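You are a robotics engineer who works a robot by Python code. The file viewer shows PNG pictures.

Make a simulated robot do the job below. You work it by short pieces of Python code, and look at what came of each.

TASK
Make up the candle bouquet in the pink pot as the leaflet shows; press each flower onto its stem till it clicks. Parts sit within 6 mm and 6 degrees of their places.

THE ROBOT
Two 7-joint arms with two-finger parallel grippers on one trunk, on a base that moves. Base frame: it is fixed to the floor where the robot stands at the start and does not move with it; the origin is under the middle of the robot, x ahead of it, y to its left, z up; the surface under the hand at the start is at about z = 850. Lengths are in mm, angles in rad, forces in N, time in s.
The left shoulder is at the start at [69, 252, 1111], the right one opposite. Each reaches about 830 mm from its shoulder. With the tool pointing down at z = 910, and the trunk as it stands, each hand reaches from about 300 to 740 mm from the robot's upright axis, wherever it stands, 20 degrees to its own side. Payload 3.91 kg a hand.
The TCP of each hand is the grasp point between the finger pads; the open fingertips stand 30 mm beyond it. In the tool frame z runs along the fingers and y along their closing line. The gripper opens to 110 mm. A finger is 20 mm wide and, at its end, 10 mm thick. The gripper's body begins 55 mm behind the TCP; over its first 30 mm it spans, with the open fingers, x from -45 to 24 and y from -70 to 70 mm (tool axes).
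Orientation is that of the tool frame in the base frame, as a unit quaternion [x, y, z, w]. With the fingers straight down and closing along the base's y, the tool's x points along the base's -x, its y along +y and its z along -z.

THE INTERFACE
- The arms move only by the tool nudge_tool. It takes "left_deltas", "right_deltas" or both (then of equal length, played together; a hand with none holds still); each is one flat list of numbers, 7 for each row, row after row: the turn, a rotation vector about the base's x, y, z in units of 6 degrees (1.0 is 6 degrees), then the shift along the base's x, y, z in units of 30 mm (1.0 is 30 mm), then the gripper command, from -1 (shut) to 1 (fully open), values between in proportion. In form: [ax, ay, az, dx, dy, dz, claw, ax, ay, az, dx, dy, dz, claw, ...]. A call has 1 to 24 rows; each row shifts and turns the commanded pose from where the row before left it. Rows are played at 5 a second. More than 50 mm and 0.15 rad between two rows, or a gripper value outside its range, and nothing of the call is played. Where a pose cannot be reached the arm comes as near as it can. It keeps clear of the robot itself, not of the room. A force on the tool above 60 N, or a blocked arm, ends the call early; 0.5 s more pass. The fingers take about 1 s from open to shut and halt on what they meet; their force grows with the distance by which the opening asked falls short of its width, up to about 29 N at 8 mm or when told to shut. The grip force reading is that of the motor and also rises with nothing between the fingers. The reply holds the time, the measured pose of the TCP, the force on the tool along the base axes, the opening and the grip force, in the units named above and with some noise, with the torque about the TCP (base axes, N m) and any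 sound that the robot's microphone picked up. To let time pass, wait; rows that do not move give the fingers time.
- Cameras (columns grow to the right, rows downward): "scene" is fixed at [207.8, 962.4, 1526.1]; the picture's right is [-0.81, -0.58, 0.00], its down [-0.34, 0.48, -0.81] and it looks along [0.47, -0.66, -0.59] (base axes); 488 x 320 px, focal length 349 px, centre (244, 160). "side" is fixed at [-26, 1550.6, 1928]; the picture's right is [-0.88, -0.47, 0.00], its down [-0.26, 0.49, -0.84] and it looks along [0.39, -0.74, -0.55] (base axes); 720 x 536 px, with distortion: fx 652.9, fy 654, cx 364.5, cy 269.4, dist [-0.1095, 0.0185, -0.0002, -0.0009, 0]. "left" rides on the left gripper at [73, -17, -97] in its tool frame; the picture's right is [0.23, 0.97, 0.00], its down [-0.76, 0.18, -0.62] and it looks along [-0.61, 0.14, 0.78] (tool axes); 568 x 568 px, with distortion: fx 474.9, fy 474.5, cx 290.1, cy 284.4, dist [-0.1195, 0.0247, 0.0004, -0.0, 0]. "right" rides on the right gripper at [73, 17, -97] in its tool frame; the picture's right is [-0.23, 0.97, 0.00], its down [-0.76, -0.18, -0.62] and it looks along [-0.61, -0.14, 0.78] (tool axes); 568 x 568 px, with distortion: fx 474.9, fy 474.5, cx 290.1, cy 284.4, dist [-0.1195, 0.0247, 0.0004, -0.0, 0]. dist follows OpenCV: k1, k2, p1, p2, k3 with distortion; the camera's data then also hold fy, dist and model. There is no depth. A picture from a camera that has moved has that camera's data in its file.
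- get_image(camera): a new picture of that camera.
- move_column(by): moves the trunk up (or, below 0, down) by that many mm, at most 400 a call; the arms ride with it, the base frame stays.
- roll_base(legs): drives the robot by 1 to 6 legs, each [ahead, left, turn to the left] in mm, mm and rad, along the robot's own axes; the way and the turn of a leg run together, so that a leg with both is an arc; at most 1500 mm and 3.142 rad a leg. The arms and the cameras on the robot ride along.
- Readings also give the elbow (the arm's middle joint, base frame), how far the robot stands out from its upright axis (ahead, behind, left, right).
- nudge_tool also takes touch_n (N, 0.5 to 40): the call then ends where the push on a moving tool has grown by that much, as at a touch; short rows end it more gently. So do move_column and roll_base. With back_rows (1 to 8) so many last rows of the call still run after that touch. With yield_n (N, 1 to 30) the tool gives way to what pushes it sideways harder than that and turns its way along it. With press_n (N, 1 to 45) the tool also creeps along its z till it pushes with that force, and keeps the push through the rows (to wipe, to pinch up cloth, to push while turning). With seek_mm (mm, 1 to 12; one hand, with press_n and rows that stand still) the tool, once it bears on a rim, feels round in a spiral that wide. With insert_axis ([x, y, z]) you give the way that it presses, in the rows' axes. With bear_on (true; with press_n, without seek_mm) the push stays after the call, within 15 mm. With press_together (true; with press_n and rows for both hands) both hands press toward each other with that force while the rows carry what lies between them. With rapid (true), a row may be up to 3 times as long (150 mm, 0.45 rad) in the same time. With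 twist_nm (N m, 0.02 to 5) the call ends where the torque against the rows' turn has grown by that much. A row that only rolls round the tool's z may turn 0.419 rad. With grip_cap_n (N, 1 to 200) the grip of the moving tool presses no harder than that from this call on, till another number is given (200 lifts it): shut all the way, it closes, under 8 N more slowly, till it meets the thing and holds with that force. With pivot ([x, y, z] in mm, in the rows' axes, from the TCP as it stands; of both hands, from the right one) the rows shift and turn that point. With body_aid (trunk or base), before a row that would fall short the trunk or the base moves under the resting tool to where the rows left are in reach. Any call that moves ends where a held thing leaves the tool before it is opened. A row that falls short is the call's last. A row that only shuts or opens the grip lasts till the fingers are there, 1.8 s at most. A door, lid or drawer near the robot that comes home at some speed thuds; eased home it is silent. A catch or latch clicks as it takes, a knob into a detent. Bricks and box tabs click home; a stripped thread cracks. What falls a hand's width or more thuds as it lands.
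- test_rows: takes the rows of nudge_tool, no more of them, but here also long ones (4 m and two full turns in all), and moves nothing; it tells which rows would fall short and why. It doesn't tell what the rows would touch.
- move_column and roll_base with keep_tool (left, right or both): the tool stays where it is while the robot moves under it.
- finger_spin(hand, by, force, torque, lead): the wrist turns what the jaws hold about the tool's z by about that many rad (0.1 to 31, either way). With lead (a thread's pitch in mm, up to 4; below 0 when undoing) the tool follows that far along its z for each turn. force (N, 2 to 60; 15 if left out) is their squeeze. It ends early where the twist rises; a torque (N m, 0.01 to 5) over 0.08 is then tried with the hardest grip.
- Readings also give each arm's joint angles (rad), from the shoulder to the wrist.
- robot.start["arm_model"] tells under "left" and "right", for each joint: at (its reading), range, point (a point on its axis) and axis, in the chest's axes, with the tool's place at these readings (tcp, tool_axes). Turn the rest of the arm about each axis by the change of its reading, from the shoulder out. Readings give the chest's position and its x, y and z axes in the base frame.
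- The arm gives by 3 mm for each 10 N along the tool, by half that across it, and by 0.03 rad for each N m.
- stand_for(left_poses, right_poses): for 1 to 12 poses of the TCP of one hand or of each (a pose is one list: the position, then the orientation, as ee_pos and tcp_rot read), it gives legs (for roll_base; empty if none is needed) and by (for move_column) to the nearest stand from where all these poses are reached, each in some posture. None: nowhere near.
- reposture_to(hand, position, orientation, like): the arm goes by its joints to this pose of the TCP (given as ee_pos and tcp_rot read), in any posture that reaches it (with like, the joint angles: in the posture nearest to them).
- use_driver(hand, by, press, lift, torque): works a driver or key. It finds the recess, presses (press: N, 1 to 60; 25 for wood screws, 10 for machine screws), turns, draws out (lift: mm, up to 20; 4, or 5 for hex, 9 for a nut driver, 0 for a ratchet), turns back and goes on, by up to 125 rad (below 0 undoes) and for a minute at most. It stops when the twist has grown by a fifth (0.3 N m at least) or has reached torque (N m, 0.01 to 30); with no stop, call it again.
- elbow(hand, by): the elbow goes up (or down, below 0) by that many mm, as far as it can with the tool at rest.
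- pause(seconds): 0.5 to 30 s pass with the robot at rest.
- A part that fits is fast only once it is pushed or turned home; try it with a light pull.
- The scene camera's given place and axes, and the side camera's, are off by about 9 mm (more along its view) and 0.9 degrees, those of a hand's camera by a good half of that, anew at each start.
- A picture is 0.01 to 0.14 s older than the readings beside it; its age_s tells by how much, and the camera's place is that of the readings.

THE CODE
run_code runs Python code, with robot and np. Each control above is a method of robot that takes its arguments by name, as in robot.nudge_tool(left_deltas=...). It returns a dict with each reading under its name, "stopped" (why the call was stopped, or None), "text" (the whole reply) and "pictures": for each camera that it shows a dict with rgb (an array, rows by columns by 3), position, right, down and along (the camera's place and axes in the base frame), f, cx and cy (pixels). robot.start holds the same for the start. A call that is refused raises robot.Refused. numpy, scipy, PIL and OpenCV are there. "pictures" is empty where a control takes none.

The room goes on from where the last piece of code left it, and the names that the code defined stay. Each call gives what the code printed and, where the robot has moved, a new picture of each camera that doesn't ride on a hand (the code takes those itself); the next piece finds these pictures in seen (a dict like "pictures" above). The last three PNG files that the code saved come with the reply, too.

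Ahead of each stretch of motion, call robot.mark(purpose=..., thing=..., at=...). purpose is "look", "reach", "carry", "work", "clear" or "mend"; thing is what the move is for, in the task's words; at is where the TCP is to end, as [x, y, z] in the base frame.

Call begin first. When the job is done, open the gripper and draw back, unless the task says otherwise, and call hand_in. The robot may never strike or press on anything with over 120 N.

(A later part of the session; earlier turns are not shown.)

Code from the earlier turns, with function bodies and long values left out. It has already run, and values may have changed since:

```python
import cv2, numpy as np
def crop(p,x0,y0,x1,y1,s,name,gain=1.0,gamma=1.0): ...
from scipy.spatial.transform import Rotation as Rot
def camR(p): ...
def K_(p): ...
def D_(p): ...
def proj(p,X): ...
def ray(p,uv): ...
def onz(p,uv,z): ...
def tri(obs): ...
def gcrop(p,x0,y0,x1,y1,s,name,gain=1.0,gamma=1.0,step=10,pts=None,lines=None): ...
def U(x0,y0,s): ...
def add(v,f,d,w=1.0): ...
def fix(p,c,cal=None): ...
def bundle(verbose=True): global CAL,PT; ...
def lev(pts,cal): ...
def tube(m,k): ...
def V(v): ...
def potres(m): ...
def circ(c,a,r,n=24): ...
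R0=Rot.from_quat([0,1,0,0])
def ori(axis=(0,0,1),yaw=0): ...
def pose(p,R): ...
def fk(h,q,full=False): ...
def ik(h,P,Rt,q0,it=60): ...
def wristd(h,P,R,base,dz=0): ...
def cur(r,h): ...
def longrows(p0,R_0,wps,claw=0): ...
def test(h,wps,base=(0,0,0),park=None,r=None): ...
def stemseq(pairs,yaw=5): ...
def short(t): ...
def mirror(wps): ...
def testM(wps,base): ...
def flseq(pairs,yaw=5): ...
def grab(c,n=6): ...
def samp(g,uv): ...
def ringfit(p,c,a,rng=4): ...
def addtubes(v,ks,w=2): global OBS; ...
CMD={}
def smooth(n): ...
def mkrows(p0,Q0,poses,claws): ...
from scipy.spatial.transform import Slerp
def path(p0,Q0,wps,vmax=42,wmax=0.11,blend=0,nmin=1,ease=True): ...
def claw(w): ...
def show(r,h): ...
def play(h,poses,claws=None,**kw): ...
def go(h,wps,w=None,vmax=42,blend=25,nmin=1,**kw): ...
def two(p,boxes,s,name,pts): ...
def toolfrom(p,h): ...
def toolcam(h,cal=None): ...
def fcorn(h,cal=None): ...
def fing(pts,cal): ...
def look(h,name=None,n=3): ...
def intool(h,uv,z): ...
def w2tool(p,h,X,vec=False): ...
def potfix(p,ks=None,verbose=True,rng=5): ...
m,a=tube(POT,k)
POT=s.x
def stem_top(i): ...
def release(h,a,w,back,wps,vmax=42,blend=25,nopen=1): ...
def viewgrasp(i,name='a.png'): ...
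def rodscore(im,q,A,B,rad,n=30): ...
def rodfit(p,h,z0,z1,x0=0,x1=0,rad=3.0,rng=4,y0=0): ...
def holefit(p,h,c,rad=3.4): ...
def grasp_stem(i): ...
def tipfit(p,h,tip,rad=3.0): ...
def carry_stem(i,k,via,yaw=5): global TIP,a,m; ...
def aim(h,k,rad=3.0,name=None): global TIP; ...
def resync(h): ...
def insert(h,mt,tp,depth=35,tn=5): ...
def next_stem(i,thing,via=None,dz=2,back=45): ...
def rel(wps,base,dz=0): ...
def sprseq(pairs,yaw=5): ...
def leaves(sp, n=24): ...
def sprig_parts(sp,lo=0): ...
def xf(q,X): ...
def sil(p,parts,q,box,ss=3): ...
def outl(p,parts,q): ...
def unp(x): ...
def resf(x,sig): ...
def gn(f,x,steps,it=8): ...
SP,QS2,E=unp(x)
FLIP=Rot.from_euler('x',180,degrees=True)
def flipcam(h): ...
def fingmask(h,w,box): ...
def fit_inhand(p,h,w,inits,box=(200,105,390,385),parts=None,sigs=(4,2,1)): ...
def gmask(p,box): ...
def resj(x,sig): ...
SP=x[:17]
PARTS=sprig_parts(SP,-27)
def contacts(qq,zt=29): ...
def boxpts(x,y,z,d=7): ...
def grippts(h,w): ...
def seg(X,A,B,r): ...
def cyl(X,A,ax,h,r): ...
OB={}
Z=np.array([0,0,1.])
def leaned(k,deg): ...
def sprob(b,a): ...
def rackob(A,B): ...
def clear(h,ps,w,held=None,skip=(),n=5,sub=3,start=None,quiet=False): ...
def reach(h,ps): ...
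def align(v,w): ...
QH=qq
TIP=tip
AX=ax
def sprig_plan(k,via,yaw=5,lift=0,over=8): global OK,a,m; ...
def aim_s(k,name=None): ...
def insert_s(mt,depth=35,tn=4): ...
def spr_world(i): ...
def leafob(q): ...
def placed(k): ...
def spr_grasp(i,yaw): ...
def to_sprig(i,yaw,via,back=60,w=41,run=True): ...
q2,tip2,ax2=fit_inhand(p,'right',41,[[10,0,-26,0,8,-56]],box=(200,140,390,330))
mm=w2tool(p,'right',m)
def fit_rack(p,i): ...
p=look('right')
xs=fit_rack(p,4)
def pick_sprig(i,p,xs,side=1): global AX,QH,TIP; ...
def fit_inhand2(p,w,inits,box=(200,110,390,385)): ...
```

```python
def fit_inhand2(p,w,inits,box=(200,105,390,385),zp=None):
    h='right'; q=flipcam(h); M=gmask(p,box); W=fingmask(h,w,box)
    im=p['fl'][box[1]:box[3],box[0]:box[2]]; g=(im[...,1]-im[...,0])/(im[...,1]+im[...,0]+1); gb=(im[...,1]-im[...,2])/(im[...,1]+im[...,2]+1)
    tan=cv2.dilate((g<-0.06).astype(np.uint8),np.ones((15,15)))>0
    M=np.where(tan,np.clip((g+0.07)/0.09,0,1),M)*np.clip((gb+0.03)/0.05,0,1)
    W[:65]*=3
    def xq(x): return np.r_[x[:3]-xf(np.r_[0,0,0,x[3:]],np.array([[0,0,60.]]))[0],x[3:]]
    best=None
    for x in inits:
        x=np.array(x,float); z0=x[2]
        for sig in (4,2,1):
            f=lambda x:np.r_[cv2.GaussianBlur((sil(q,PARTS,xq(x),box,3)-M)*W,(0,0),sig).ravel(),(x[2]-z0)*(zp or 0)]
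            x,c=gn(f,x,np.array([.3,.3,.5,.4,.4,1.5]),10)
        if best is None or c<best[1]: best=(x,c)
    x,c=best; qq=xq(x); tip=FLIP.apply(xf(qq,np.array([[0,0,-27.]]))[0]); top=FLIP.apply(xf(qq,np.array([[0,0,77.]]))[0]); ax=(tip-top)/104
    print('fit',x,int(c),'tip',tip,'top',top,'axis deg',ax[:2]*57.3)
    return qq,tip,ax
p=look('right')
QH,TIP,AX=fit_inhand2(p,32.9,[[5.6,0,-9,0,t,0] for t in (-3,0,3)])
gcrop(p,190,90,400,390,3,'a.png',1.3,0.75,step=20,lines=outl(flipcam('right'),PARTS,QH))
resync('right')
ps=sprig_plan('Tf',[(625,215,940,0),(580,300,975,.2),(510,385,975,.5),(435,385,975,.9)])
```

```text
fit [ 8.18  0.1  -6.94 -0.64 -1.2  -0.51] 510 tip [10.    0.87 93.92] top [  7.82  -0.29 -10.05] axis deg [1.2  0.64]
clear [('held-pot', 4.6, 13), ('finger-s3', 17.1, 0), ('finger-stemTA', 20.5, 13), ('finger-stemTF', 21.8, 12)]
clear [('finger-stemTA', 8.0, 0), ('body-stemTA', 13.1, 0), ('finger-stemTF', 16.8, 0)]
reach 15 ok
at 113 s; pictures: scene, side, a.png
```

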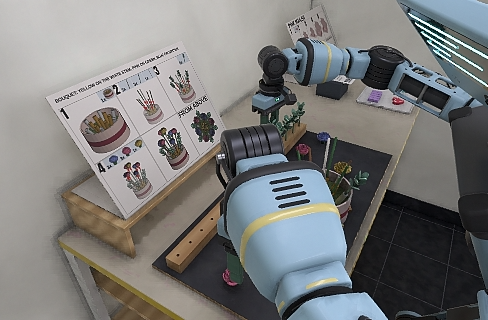

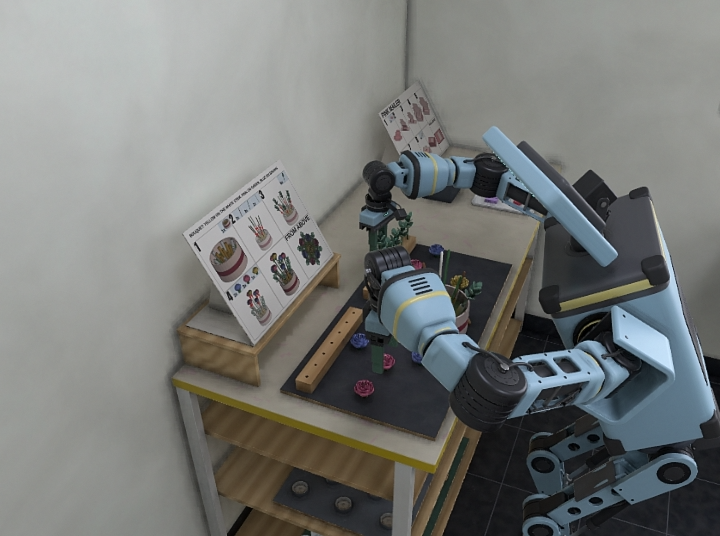

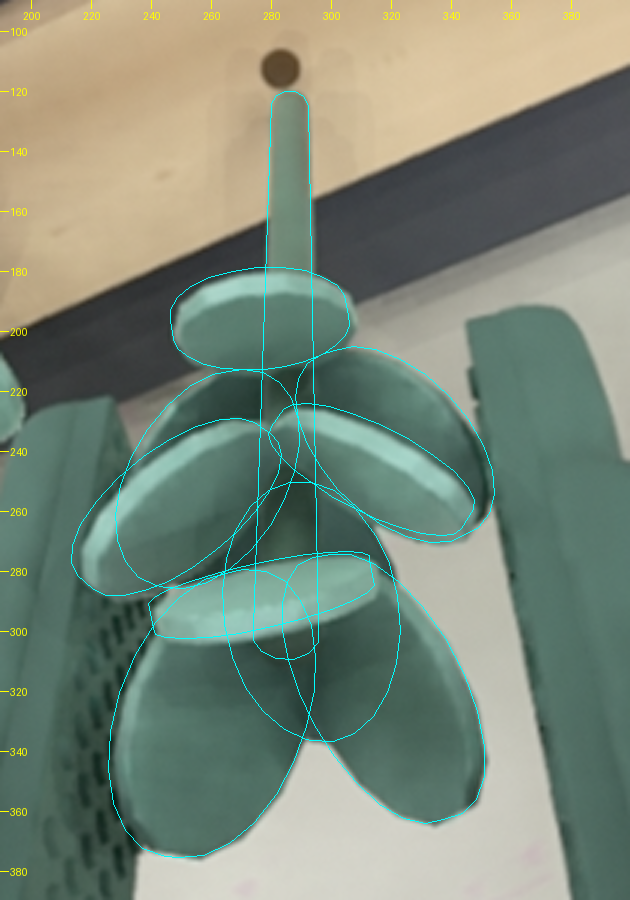

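```python
QH,TIP,AX=fit_inhand2(p,32.9,[[6,0,-8.9,0,t,0] for t in (-1,1)],zp=40)
_c=clear
def sprig_plan(k,via,yaw=5,lift=0,over=8):
    global m,a,OK
    P,Q0=CMD['right']; m,a=tube(POT,k); Q=ori(a,yaw)*align(AX,Z); pre=m+a*12-Q.apply(TIP); w=[]
    for x,y,z,t in via:
        Qi=Slerp([0,1],Rot.concatenate([Q0,Q]))(t); w.append((np.array([x,y,z])-Qi.apply(TIP),Qi))
    ps=path(P,Q0,([(P+[0,0,lift],Q0)] if lift else [])+w+[(pre+a*over,Q),(pre,Q)],blend=15,vmax=38)
    held=np.concatenate([FLIP.apply(xf(QH,X)) for X in PARTS])[::3]
    c0=clear('right',ps,34,held,skip=[('held','rackR')],n=4)
    c1=clear('right',[(pre-a*47,Q),(pre+a*15,Q)],42,start=(pre,Q),n=3)
    OK=reach('right',ps+[(pre-a*47,Q)]) and c0>4 and c1>3; return ps
def carry_sprig(k,via,yaw=5,name=None):
    ps=sprig_plan(k,via,yaw)
    if OK:
        robot.mark(purpose="carry",thing="leaf sprig",at=list(ps[-1][0]))
        r=play('right',ps); return aim_s(k,name)
    return None,None
mt,p=carry_sprig('Tf',[(625,215,940,0),(580,300,975,.2),(510,385,975,.5),(435,385,975,.9)],yaw=15)
```

```text
fit [ 6.73  0.27 -8.88 -0.62 -1.83 -0.87] 563 tip [ 9.5   0.67 95.83] top [ 6.19 -0.46 -8.11] axis deg [1.83 0.62]
clear [('held-pot', 4.5, 13), ('finger-s3', 17.1, 0), ('finger-stemTA', 22.1, 13), ('finger-stemTF', 22.3, 12)]
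clear [('finger-stemTA', 10.4, 0), ('finger-stemTF', 14.5, 0), ('body-stemTA', 14.6, 0)]
reach 15 ok
right t 115.9 stop None pos [ 389.7  363.1 1047. ] err [-0.25 -4.14  0.34] rot err [ 0.39  0.13 -0.03] F [0.3, -0.1, -0.8] w 32.9 gf 10.5
   ["right joints allow a turn about the tool's z of: [1.571, -4.538]"]
pot shift [-1.43  0.09  0.25] [('TF', 79, [-0.1, 0.3]), ('Ta', 71, [0.3, 0.1]), ('Tb', 101, [-0.1, -0.3]), ('Tf', 98, [-0.0, -0.1])]
mouth [  6.84   1.92 107.15] axis [ 1.55  0.17 57.28] tip [ 9.5   0.67 95.83] ax [ 1.83  0.62 57.27]
at 116 s; pictures: scene, side, a.png
```

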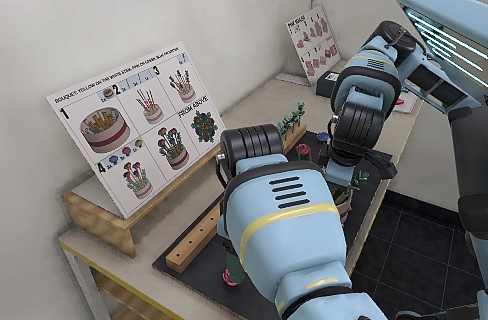

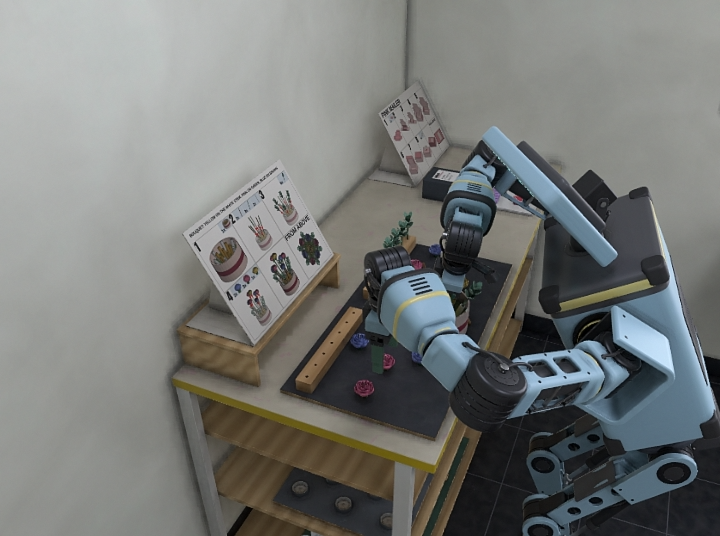

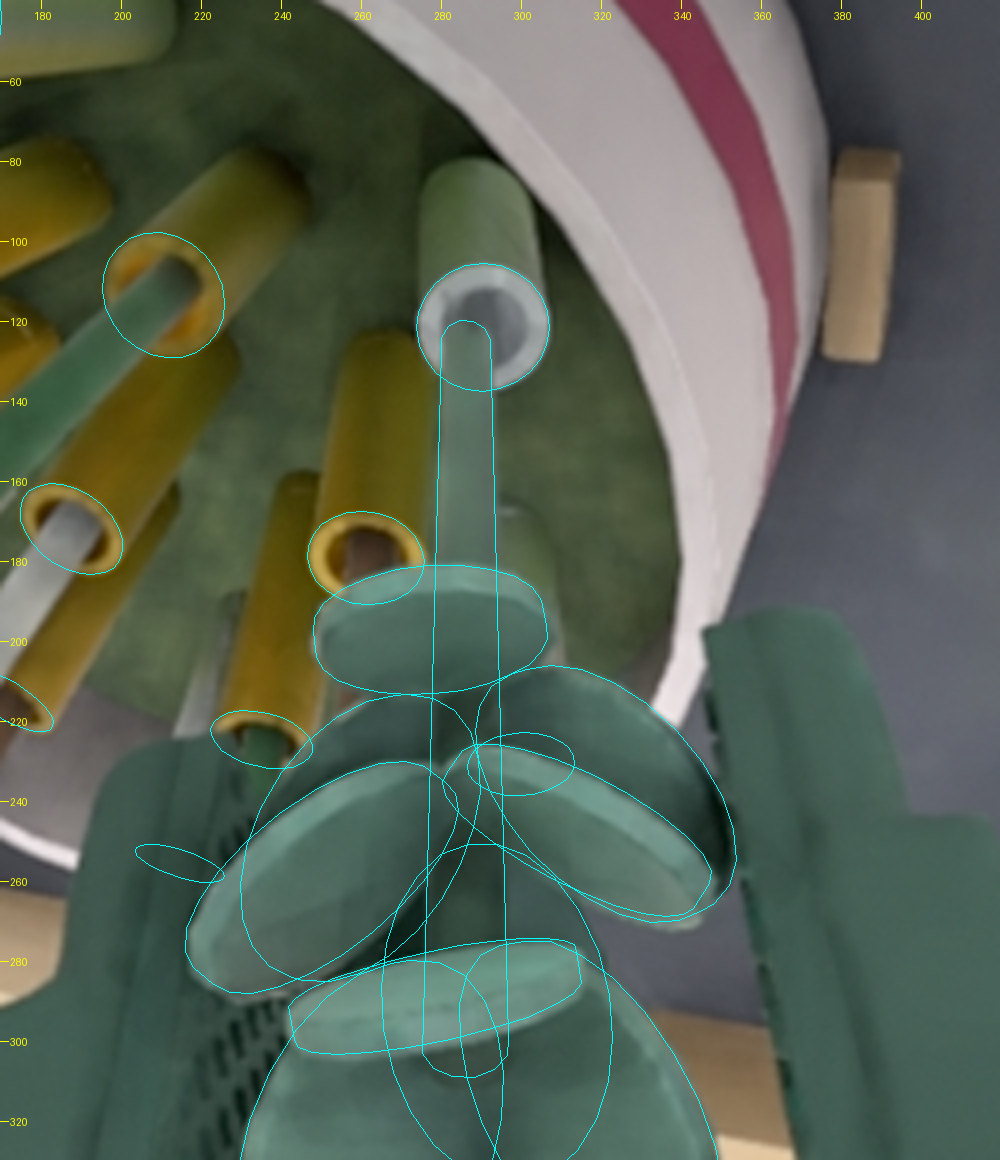

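```python
resync('right'); dep,r=insert_s(mt,36)
def release_sprig(k):
    p0=look('right')
    robot.mark(purpose="clear",thing="leaf sprig",at=list(CMD['right'][0]))
    play('right',[CMD['right']],claw(41)); p=look('right')
    gcrop(p,170,80,420,390,3,'c.png',1.3,0.75,step=20,lines=outl(flipcam('right'),PARTS,QH))
if dep>32:
    release_sprig('Tf')
    r=to_sprig(3,9.5,[(480,385,1110,.4),(590,270,1090,.9)]); placed('Tf')
    if r: p=look('right'); xs=fit_rack(p,3)
```

```text
right t 118.4 stop None pos [ 401.5  353.9 1002.2] err [ 0.99  2.2  -0.48] rot err [-0.18 -0.05  0.05] F [0.1, -1.4, 0.8] w 32.9 gf 10.3
   ["right joints allow a turn about the tool's z of: [1.571, -4.538]"]
mouth in tool [ 8.89 -0.17 60.32] depth 35.51791917766162
right t 119.3 stop None pos [ 401.4  354.  1002.2] err [ 0.89  2.3  -0.48] rot err [ 0.03  0.3  -0.11] F [0.5, -0.3, 0.9] w 40.8 gf 0.0
   ["right joints allow a turn about the tool's z of: [1.571, -4.538]"]
clear [('finger-s3', 9.8, 14), ('finger-stemTA', 10.7, 0), ('finger-s2', 12.3, 14), ('finger-stemTF', 15.2, 0)]
clear [('finger-s3', 3.6, 0), ('finger-s2', 6.1, 0), ('body-s2', 33.7, 0)]
reach 16 ok
right t 122.6 stop None pos [ 667.   129.4 1015.8] err [-0.44  2.16 -0.56] rot err [0.22 0.13 0.14] F [0.3, 0.4, -0.7] w 40.8 gf 0.2
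   ["right joints allow a turn about the tool's z of: [2.443, -3.491]"]
fit [662.51 126.94 891.12   0.17  -0.41 189.76] was [661.97 126.28 891.16  -0.04  -0.06 189.49] 40
at 123 s; pictures: scene, side, b.png, c.png, a.png
```

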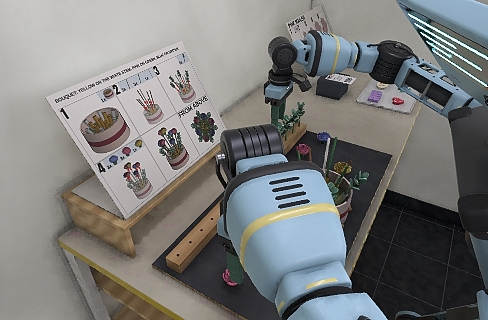

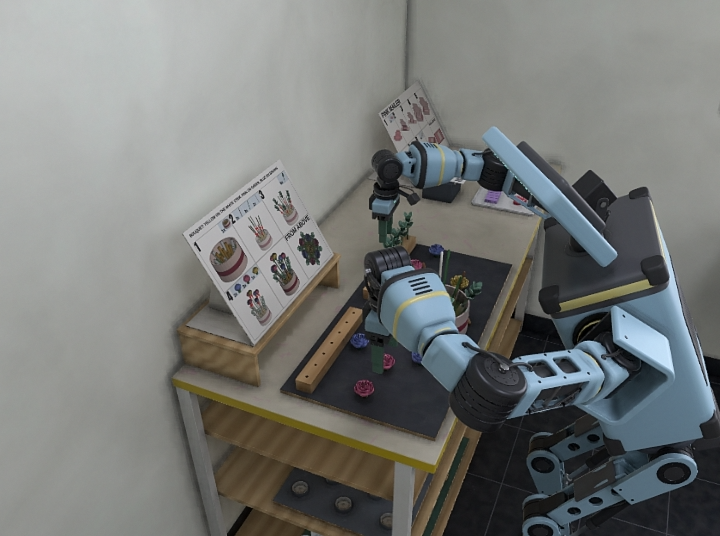

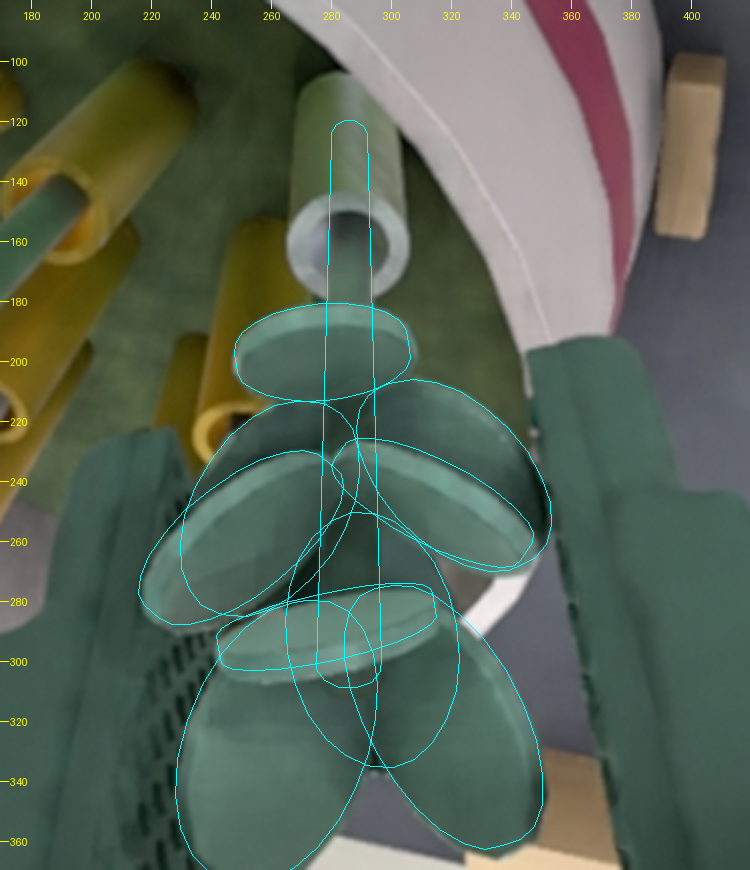

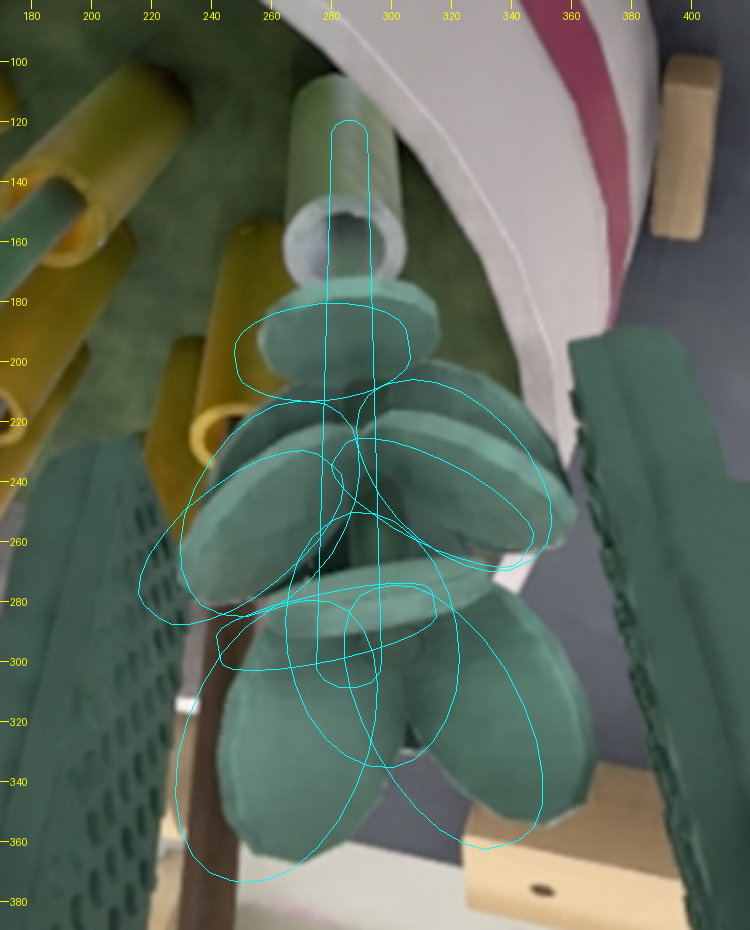

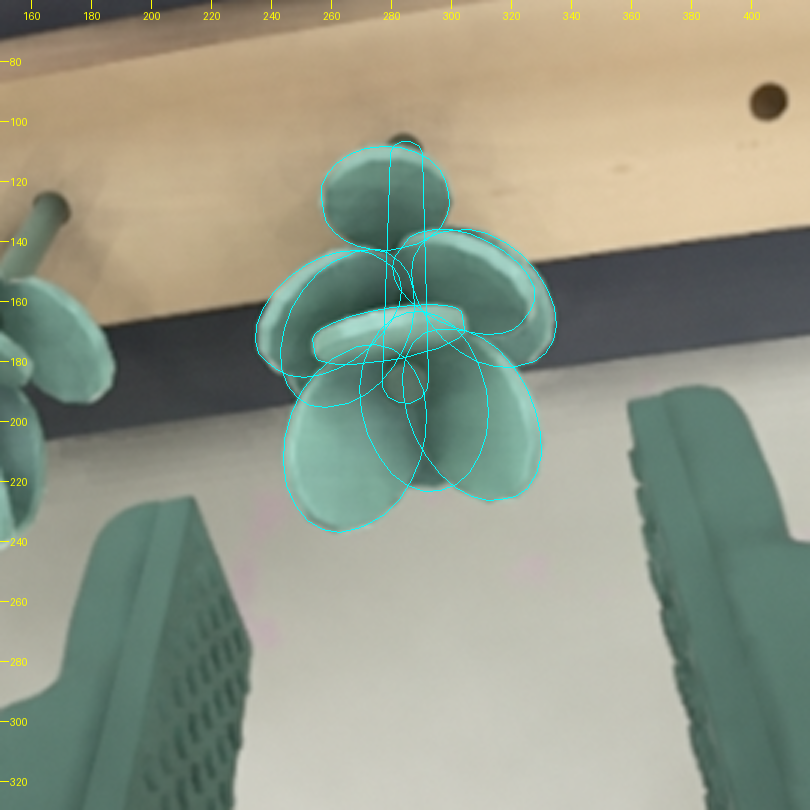

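```python
def pick_sprig(i,p,xs,side=1):
    global QH,TIP,AX
    o=w2tool(p,'right',xf(xs,np.array([[0,0,53.7]]))[0]); P,Q=CMD['right']
    relyaw=(xs[5]-180-np.degrees((Q*R0.inv()).as_rotvec()[2])+30)%60-30
    Q2=Rot.from_euler('z',relyaw,degrees=True)*Q
    g=P+Q.apply(o)-Q2.apply([5.6*side,0,15.5]); print('relyaw',relyaw)
    robot.mark(purpose="reach",thing="leaf sprig",at=list(g))
    ps=path(P,Q,[(np.r_[g[:2],P[2]-8],Q2),(g,Q2)],vmax=16,blend=3)
    play('right',ps,claw(41))
    r=play('right',[(g,Q2)],-1,grip_cap_n=12); w0=r['right_grip_width']
    OB.pop('s%d'%i)
    robot.mark(purpose="carry",thing="leaf sprig",at=list(g+[0,0,45]))
    r=play('right',[(g+[0,0,z],Q2) for z in (4,14,28,40,45)],-1)
    p=look('right'); w=r['right_grip_width']
    QH,TIP,AX=fit_inhand2(p,w,[[5.6*side,0,-9,0,t,0 if side>0 else 60] for t in (-3,0,3)],zp=40)
    gcrop(p,190,90,400,390,3,'b.png',1.3,0.75,step=20,lines=outl(flipcam('right'),PARTS,QH))
    return abs(w0-w)<0.6 and w>32
resync('right')
if pick_sprig(3,p,xs):
    mt,p=carry_sprig('Te',[(632,165,940,0),(585,290,975,.4),(520,350,975,.9)],yaw=15)
```

```text
relyaw 0.2583629881882814
right t 124.0 stop None pos [668.1 126.7 960.3] err [ 1.08 -1.48 -0.18] rot err [ 0.23  0.02 -0.24] F [0.3, -0.3, -0.3] w 40.8 gf 0.0
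   ["right joints allow a turn about the tool's z of: [2.443, -3.491]"]
right t 124.9 stop None pos [666.9 128.3 960.3] err [-0.12  0.12 -0.18] rot err [ 0.11  0.01 -0.24] F [0.0, -0.7, 0.2] w 33.1 gf 11.0
   ["right joints allow a turn about the tool's z of: [2.443, -3.491]"]
right t 126.4 stop None pos [ 666.5  127.9 1005. ] err [-0.52 -0.28 -0.48] rot err [ 0.1   0.12 -0.24] F [-0.5, -0.6, -0.6] w 33.1 gf 11.3
   ["right joints allow a turn about the tool's z of: [2.443, -3.491]"]
fit [ 6.25  0.18 -8.99 -0.08 -0.03 -0.45] 490 tip [ 6.3  -0.06 95.99] top [ 6.24 -0.2  -8.01] axis deg [0.03 0.08]
clear [('held-pot', 4.7, 11), ('finger-s2', 19.1, 0), ('finger-stemTE', 20.9, 11), ('held-s2', 31.4, 0)]
clear [('finger-stemTE', 8.3, 0), ('body-stemTE', 14.7, 0), ('finger-pot', 19.2, 0)]
reach 13 ok
right t 129.2 stop None pos [ 492.9  374.7 1044. ] err [ 0.41 -0.15 -0.41] rot err [0.06 0.09 0.04] F [-0.3, 0.2, 0.6] w 33.1 gf 11.0
   ["right joints allow a turn about the tool's z of: [2.094, -4.014]"]
pot shift [-0.36 -0.41  0.5 ] [('TE', 76, [-0.2, -0.1]), ('TF', 181, [-0.2, 0.5]), ('Tc', 59, [-0.0, -0.4]), ('Td', 76, [0.4, 0.1]), ('Te', 166, [0.3, 0.0])]
mouth [  5.53  -0.04 108.37] axis [-0.09 -0.05 57.3 ] tip [ 6.3  -0.06 95.99] ax [ 0.03  0.08 57.3 ]
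at 129 s; pictures: scene, side, b.png, a.png
```

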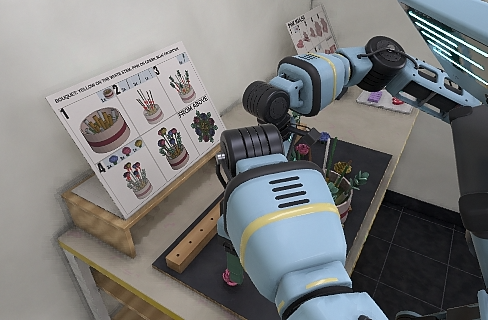

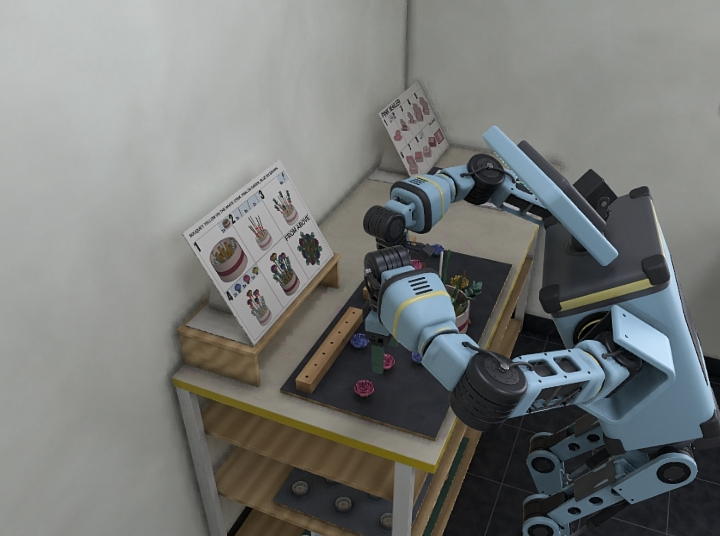

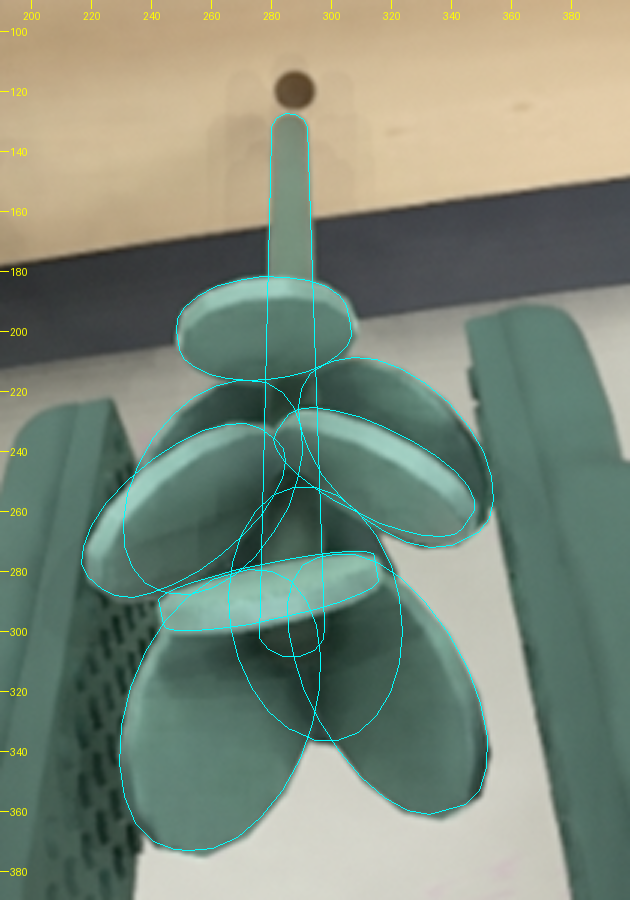

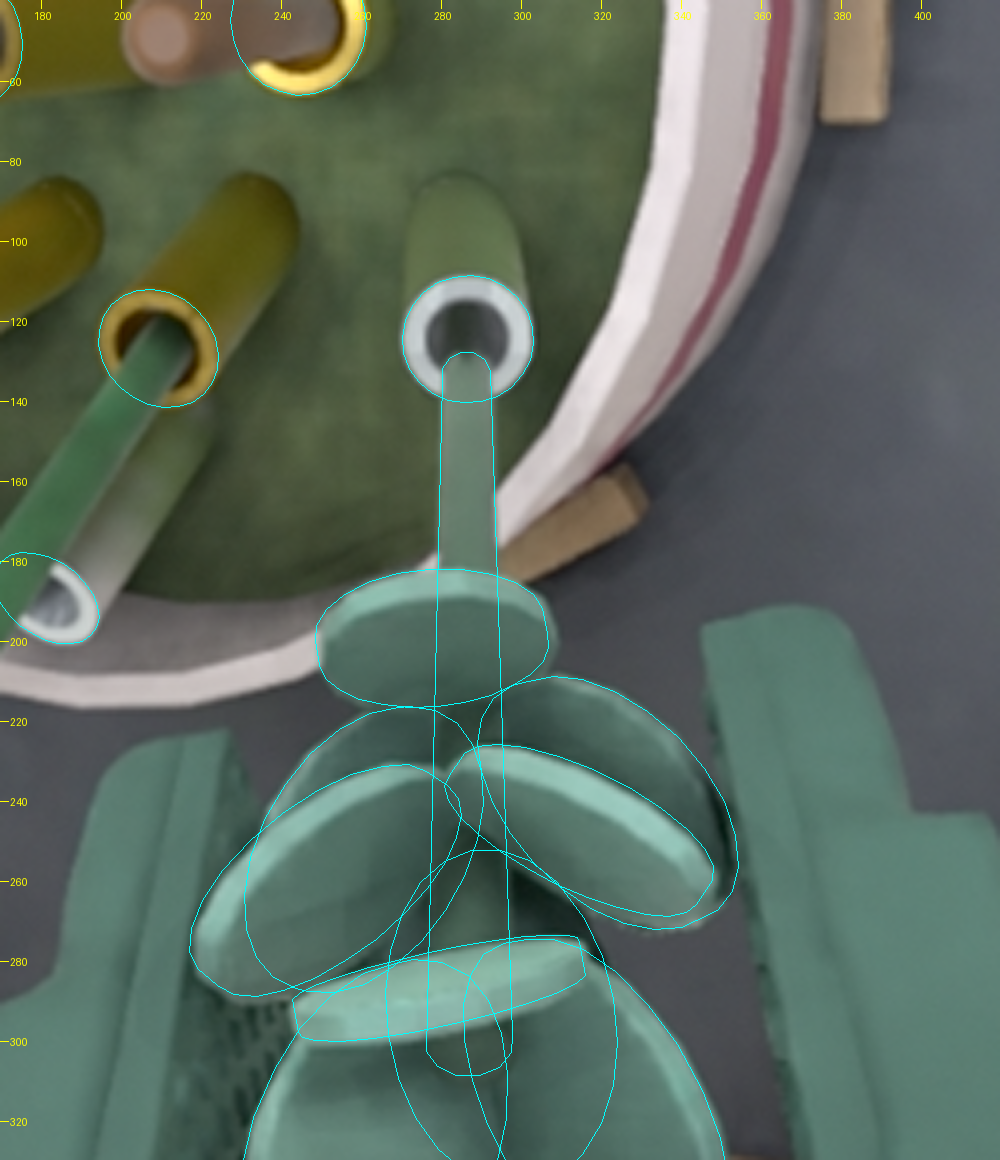

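```python
resync('right'); dep,r=insert_s(mt,36)
if dep>32:
    release_sprig('Te')
    r=to_sprig(2,26.5,[(575,310,1090,.4),(620,190,1080,.9)]); placed('Te')
    if r: p=look('right'); xs=fit_rack(p,2)
```

```text
right t 131.9 stop None pos [ 487.1  360.1 1000.2] err [1.53 1.23 0.78] rot err [0.17 0.11 0.03] F [0.3, 0.0, 0.0] w 33.1 gf 11.2
   ["right joints allow a turn about the tool's z of: [2.094, -4.189]"]
mouth in tool [ 6.81 -0.22 60.41] depth 35.58189094637047
right t 132.4 stop None pos [ 487.1  360.  1000.1] err [1.53 1.13 0.68] rot err [0.17 0.11 0.03] F [0.0, 0.0, 0.0] w 41.1 gf 0.0
   ["right joints allow a turn about the tool's z of: [2.094, -4.189]"]
clear [('finger-stemTE', 8.0, 2), ('finger-s2', 9.8, 12), ('finger-s1', 14.0, 12), ('body-stemTE', 19.5, 0)]
clear [('finger-s2', 3.6, 0), ('finger-s1', 6.7, 0), ('body-s1', 33.3, 0)]
reach 14 ok
right t 135.5 stop None pos [ 670.5   75.8 1014.2] err [-0.87  2.04 -2.28] rot err [-0.08  0.33 -0.01] F [0.0, -0.4, 0.6] w 41.1 gf 0.0
   ["right joints allow a turn about the tool's z of: [2.967, -3.142]"]
fit [665.83  73.65 890.91   0.16  -0.74 205.8 ] was [666.55  71.22 891.28  -0.05  -0.2  206.47] 55
at 135 s; pictures: scene, side, b.png, c.png, a.png
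```

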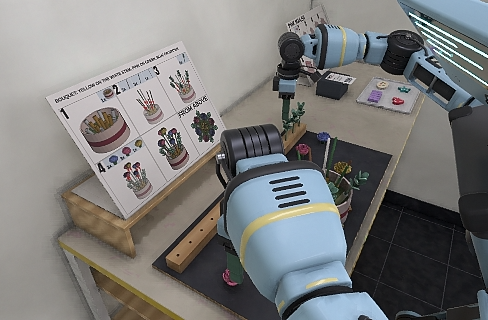

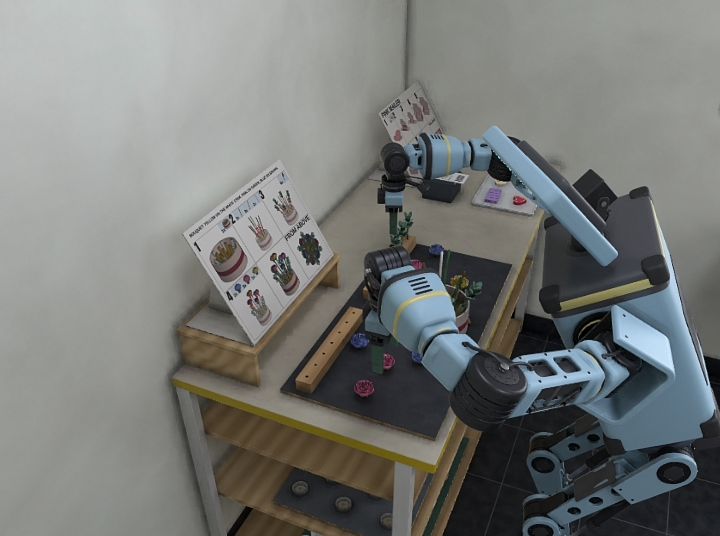

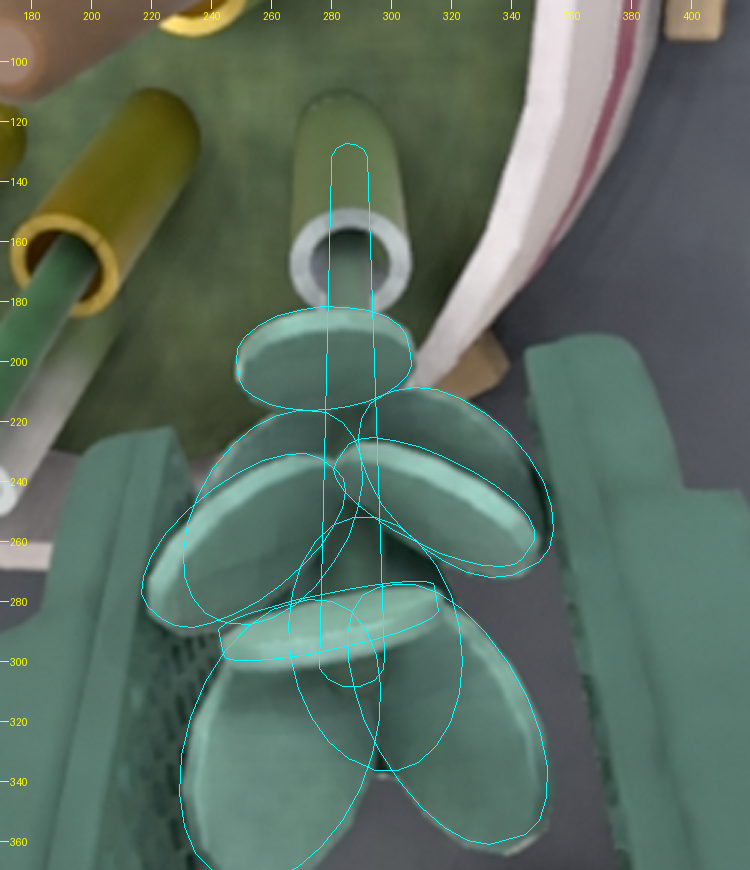

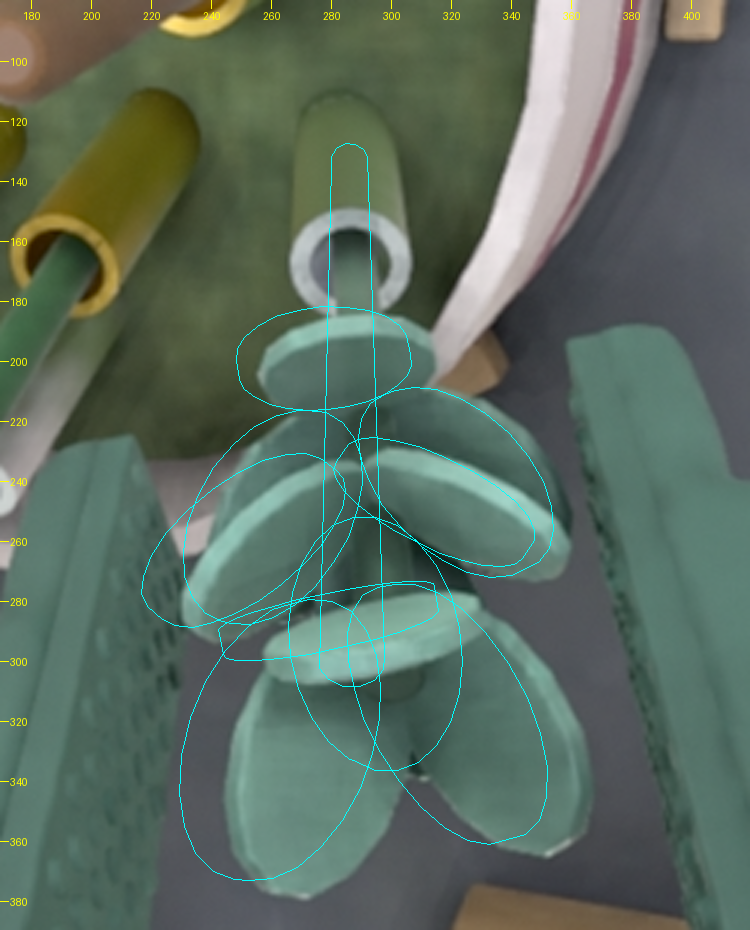

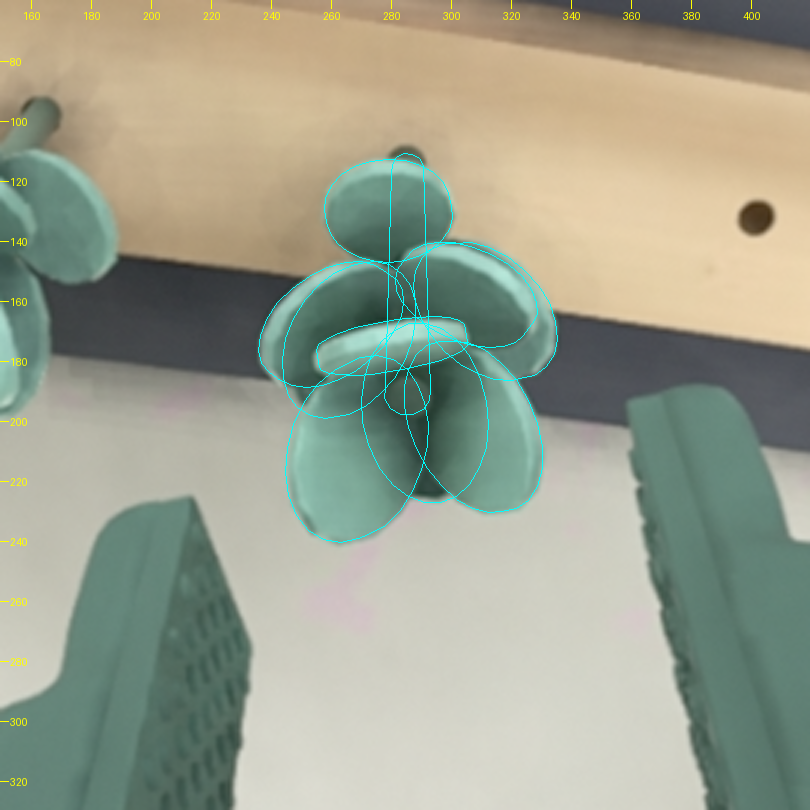

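```python
resync('right')
if pick_sprig(2,p,xs):
    mt,p=carry_sprig('Tb',[(635,85,940,0),(530,130,972,.4),(430,175,972,.9)],yaw=35)
```

```text
relyaw -0.6968701234470132
right t 137.0 stop None pos [672.4  73.3 960.6] err [ 1.49 -2.48  0.98] rot err [ 0.09  0.14 -0.15] F [0.4, 0.3, -0.1] w 41.1 gf 0.0
   ["right joints allow a turn about the tool's z of: [2.967, -3.142]"]
right t 137.9 stop None pos [672.3  73.3 960.8] err [ 1.39 -2.48  1.18] rot err [ 0.11  0.03 -0.15] F [0.6, -0.5, 0.4] w 33.0 gf 11.8
   ["right joints allow a turn about the tool's z of: [2.967, -3.142]"]
right t 139.3 stop None pos [ 673.6   74.6 1005.7] err [ 2.69 -1.18  1.08] rot err [ 0.11  0.03 -0.15] F [0.4, 0.1, 0.5] w 33.0 gf 11.5
   ["right joints allow a turn about the tool's z of: [2.967, -3.142]"]
fit [ 7.28  0.28 -9.   -1.43 -0.59  0.56] 497 tip [ 8.17  1.89 95.97] top [ 7.1  -0.7  -7.99] axis deg [0.59 1.43]
clear [('held-pot', 4.6, 10), ('finger-s1', 16.0, 0), ('finger-stemTB', 17.8, 10), ('finger-stemTC', 29.0, 8)]
clear [('finger-stemTB', 4.3, 0), ('body-stemTC', 15.5, 0), ('finger-pot', 19.9, 0)]
reach 12 ok
right t 141.9 stop None pos [ 405.5  189.  1049. ] err [ 1.96 -2.28  0.67] rot err [0.1  0.44 0.03] F [-0.8, 1.7, -0.3] w 33.0 gf 11.4
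   ["right joints allow a turn about the tool's z of: [2.094, -4.014]"]
pot shift [-0.48  0.3   0.02] [('TB', 180, [-0.1, 0.1]), ('TC', 71, [-0.1, 0.1]), ('Ta', 149, [0.0, 0.0]), ('Tb', 164, [0.1, -0.3])]
mouth [  7.79   3.65 109.37] axis [ 0.2   1.16 57.29] tip [ 8.17  1.89 95.97] ax [ 0.59  1.43 57.28]
at 142 s; pictures: scene, side, b.png, a.png
```

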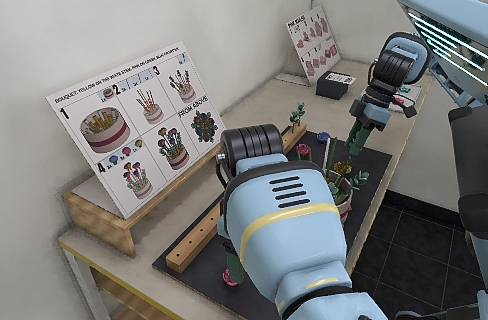

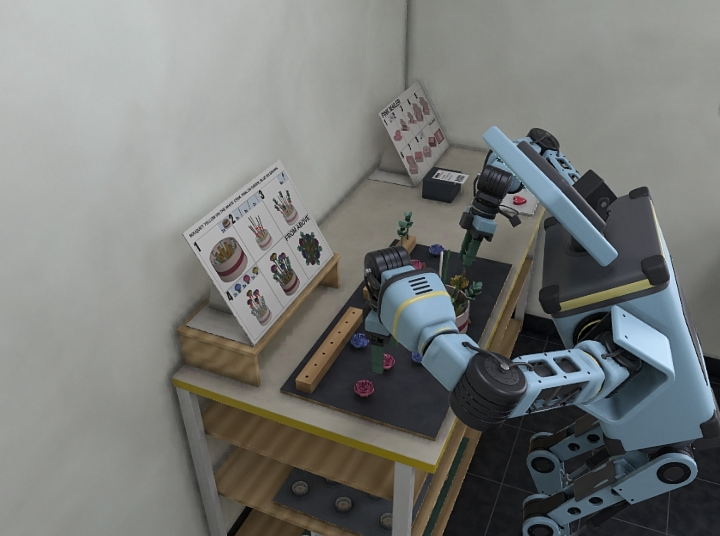

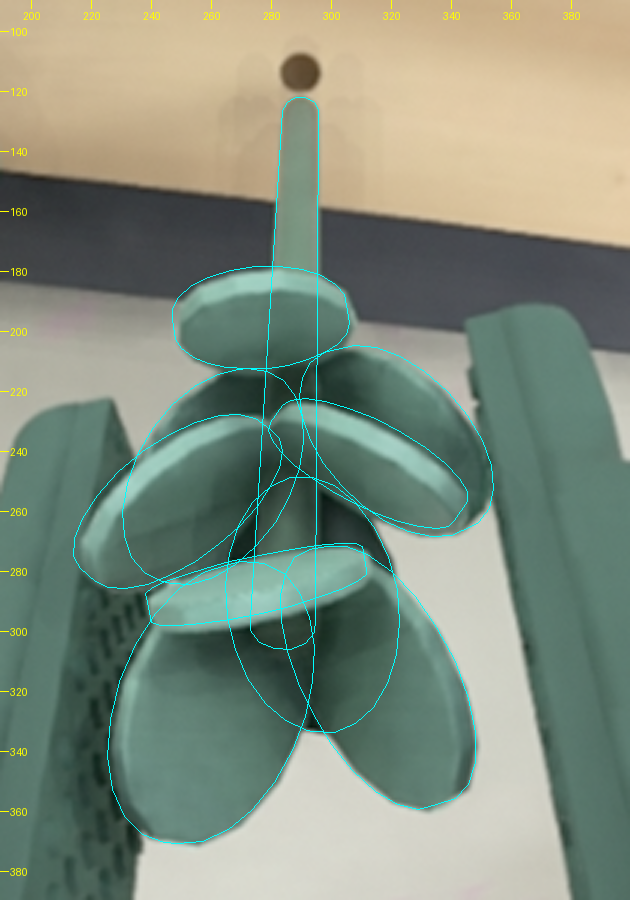

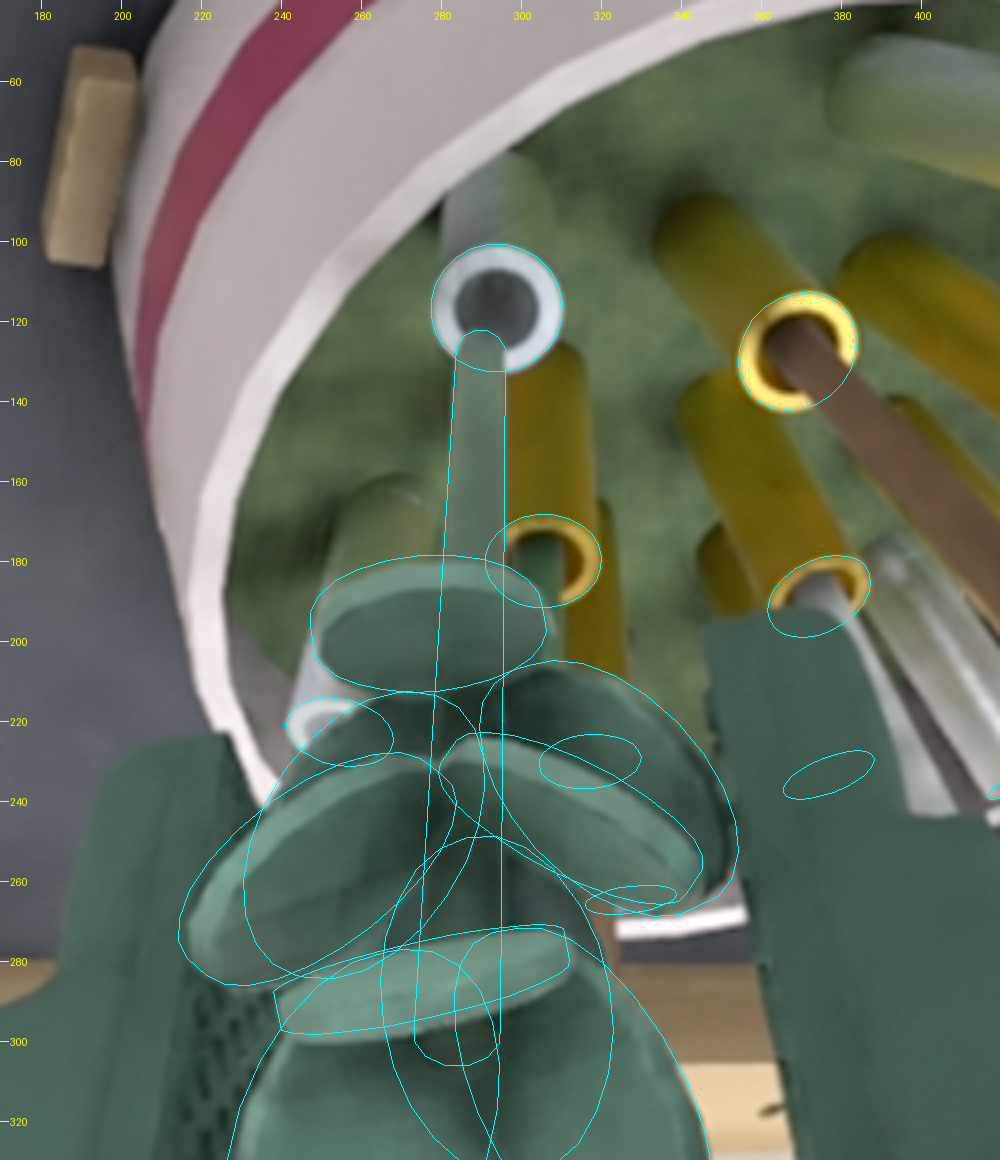

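```python
resync('right'); dep,r=insert_s(mt,36)
if dep>32:
    release_sprig('Tb')
    r=to_sprig(1,42,[(470,120,1080,.5)]); placed('Tb')
    if r: p=look('right'); xs=fit_rack(p,1)
```

```text
right t 144.4 stop None pos [ 411.2  207.2 1006.5] err [-0.87  0.37  3.02] rot err [ 0.17 -0.15 -0.03] F [0.1, -1.6, 3.5] w 33.0 gf 11.3
   ["right joints allow a turn about the tool's z of: [1.92, -4.014]"]
mouth in tool [ 8.91 -0.34 61.21] depth 34.79645478195541
right t 145.0 stop None pos [ 411.9  206.4 1003.8] err [-0.17 -0.43  0.32] rot err [ 0.28 -0.11 -0.01] F [-0.1, 0.4, -0.1] w 41.3 gf 0.1
   ["right joints allow a turn about the tool's z of: [1.92, -4.014]"]
clear [('finger-stemTB', 6.1, 0), ('finger-s1', 9.1, 11), ('body-stemTC', 20.1, 0), ('finger-s0', 23.9, 11)]
clear [('finger-s1', 3.5, 0), ('finger-s0', 15.7, 0), ('body-s1', 33.3, 0)]
reach 13 ok
right t 147.8 stop None pos [ 672.5   22.3 1017.5] err [-0.66  0.65  1.03] rot err [0.28 0.23 0.09] F [-0.4, 0.3, -0.4] w 41.3 gf 0.0
   ["right joints allow a turn about the tool's z of: [3.142, -2.793]"]
fit [668.62  17.71 891.13  -1.61  -2.11 222.12] was [670.76  16.35 891.32  -1.65  -1.88 222.22] 75
at 148 s; pictures: scene, side, b.png, c.png, a.png
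```

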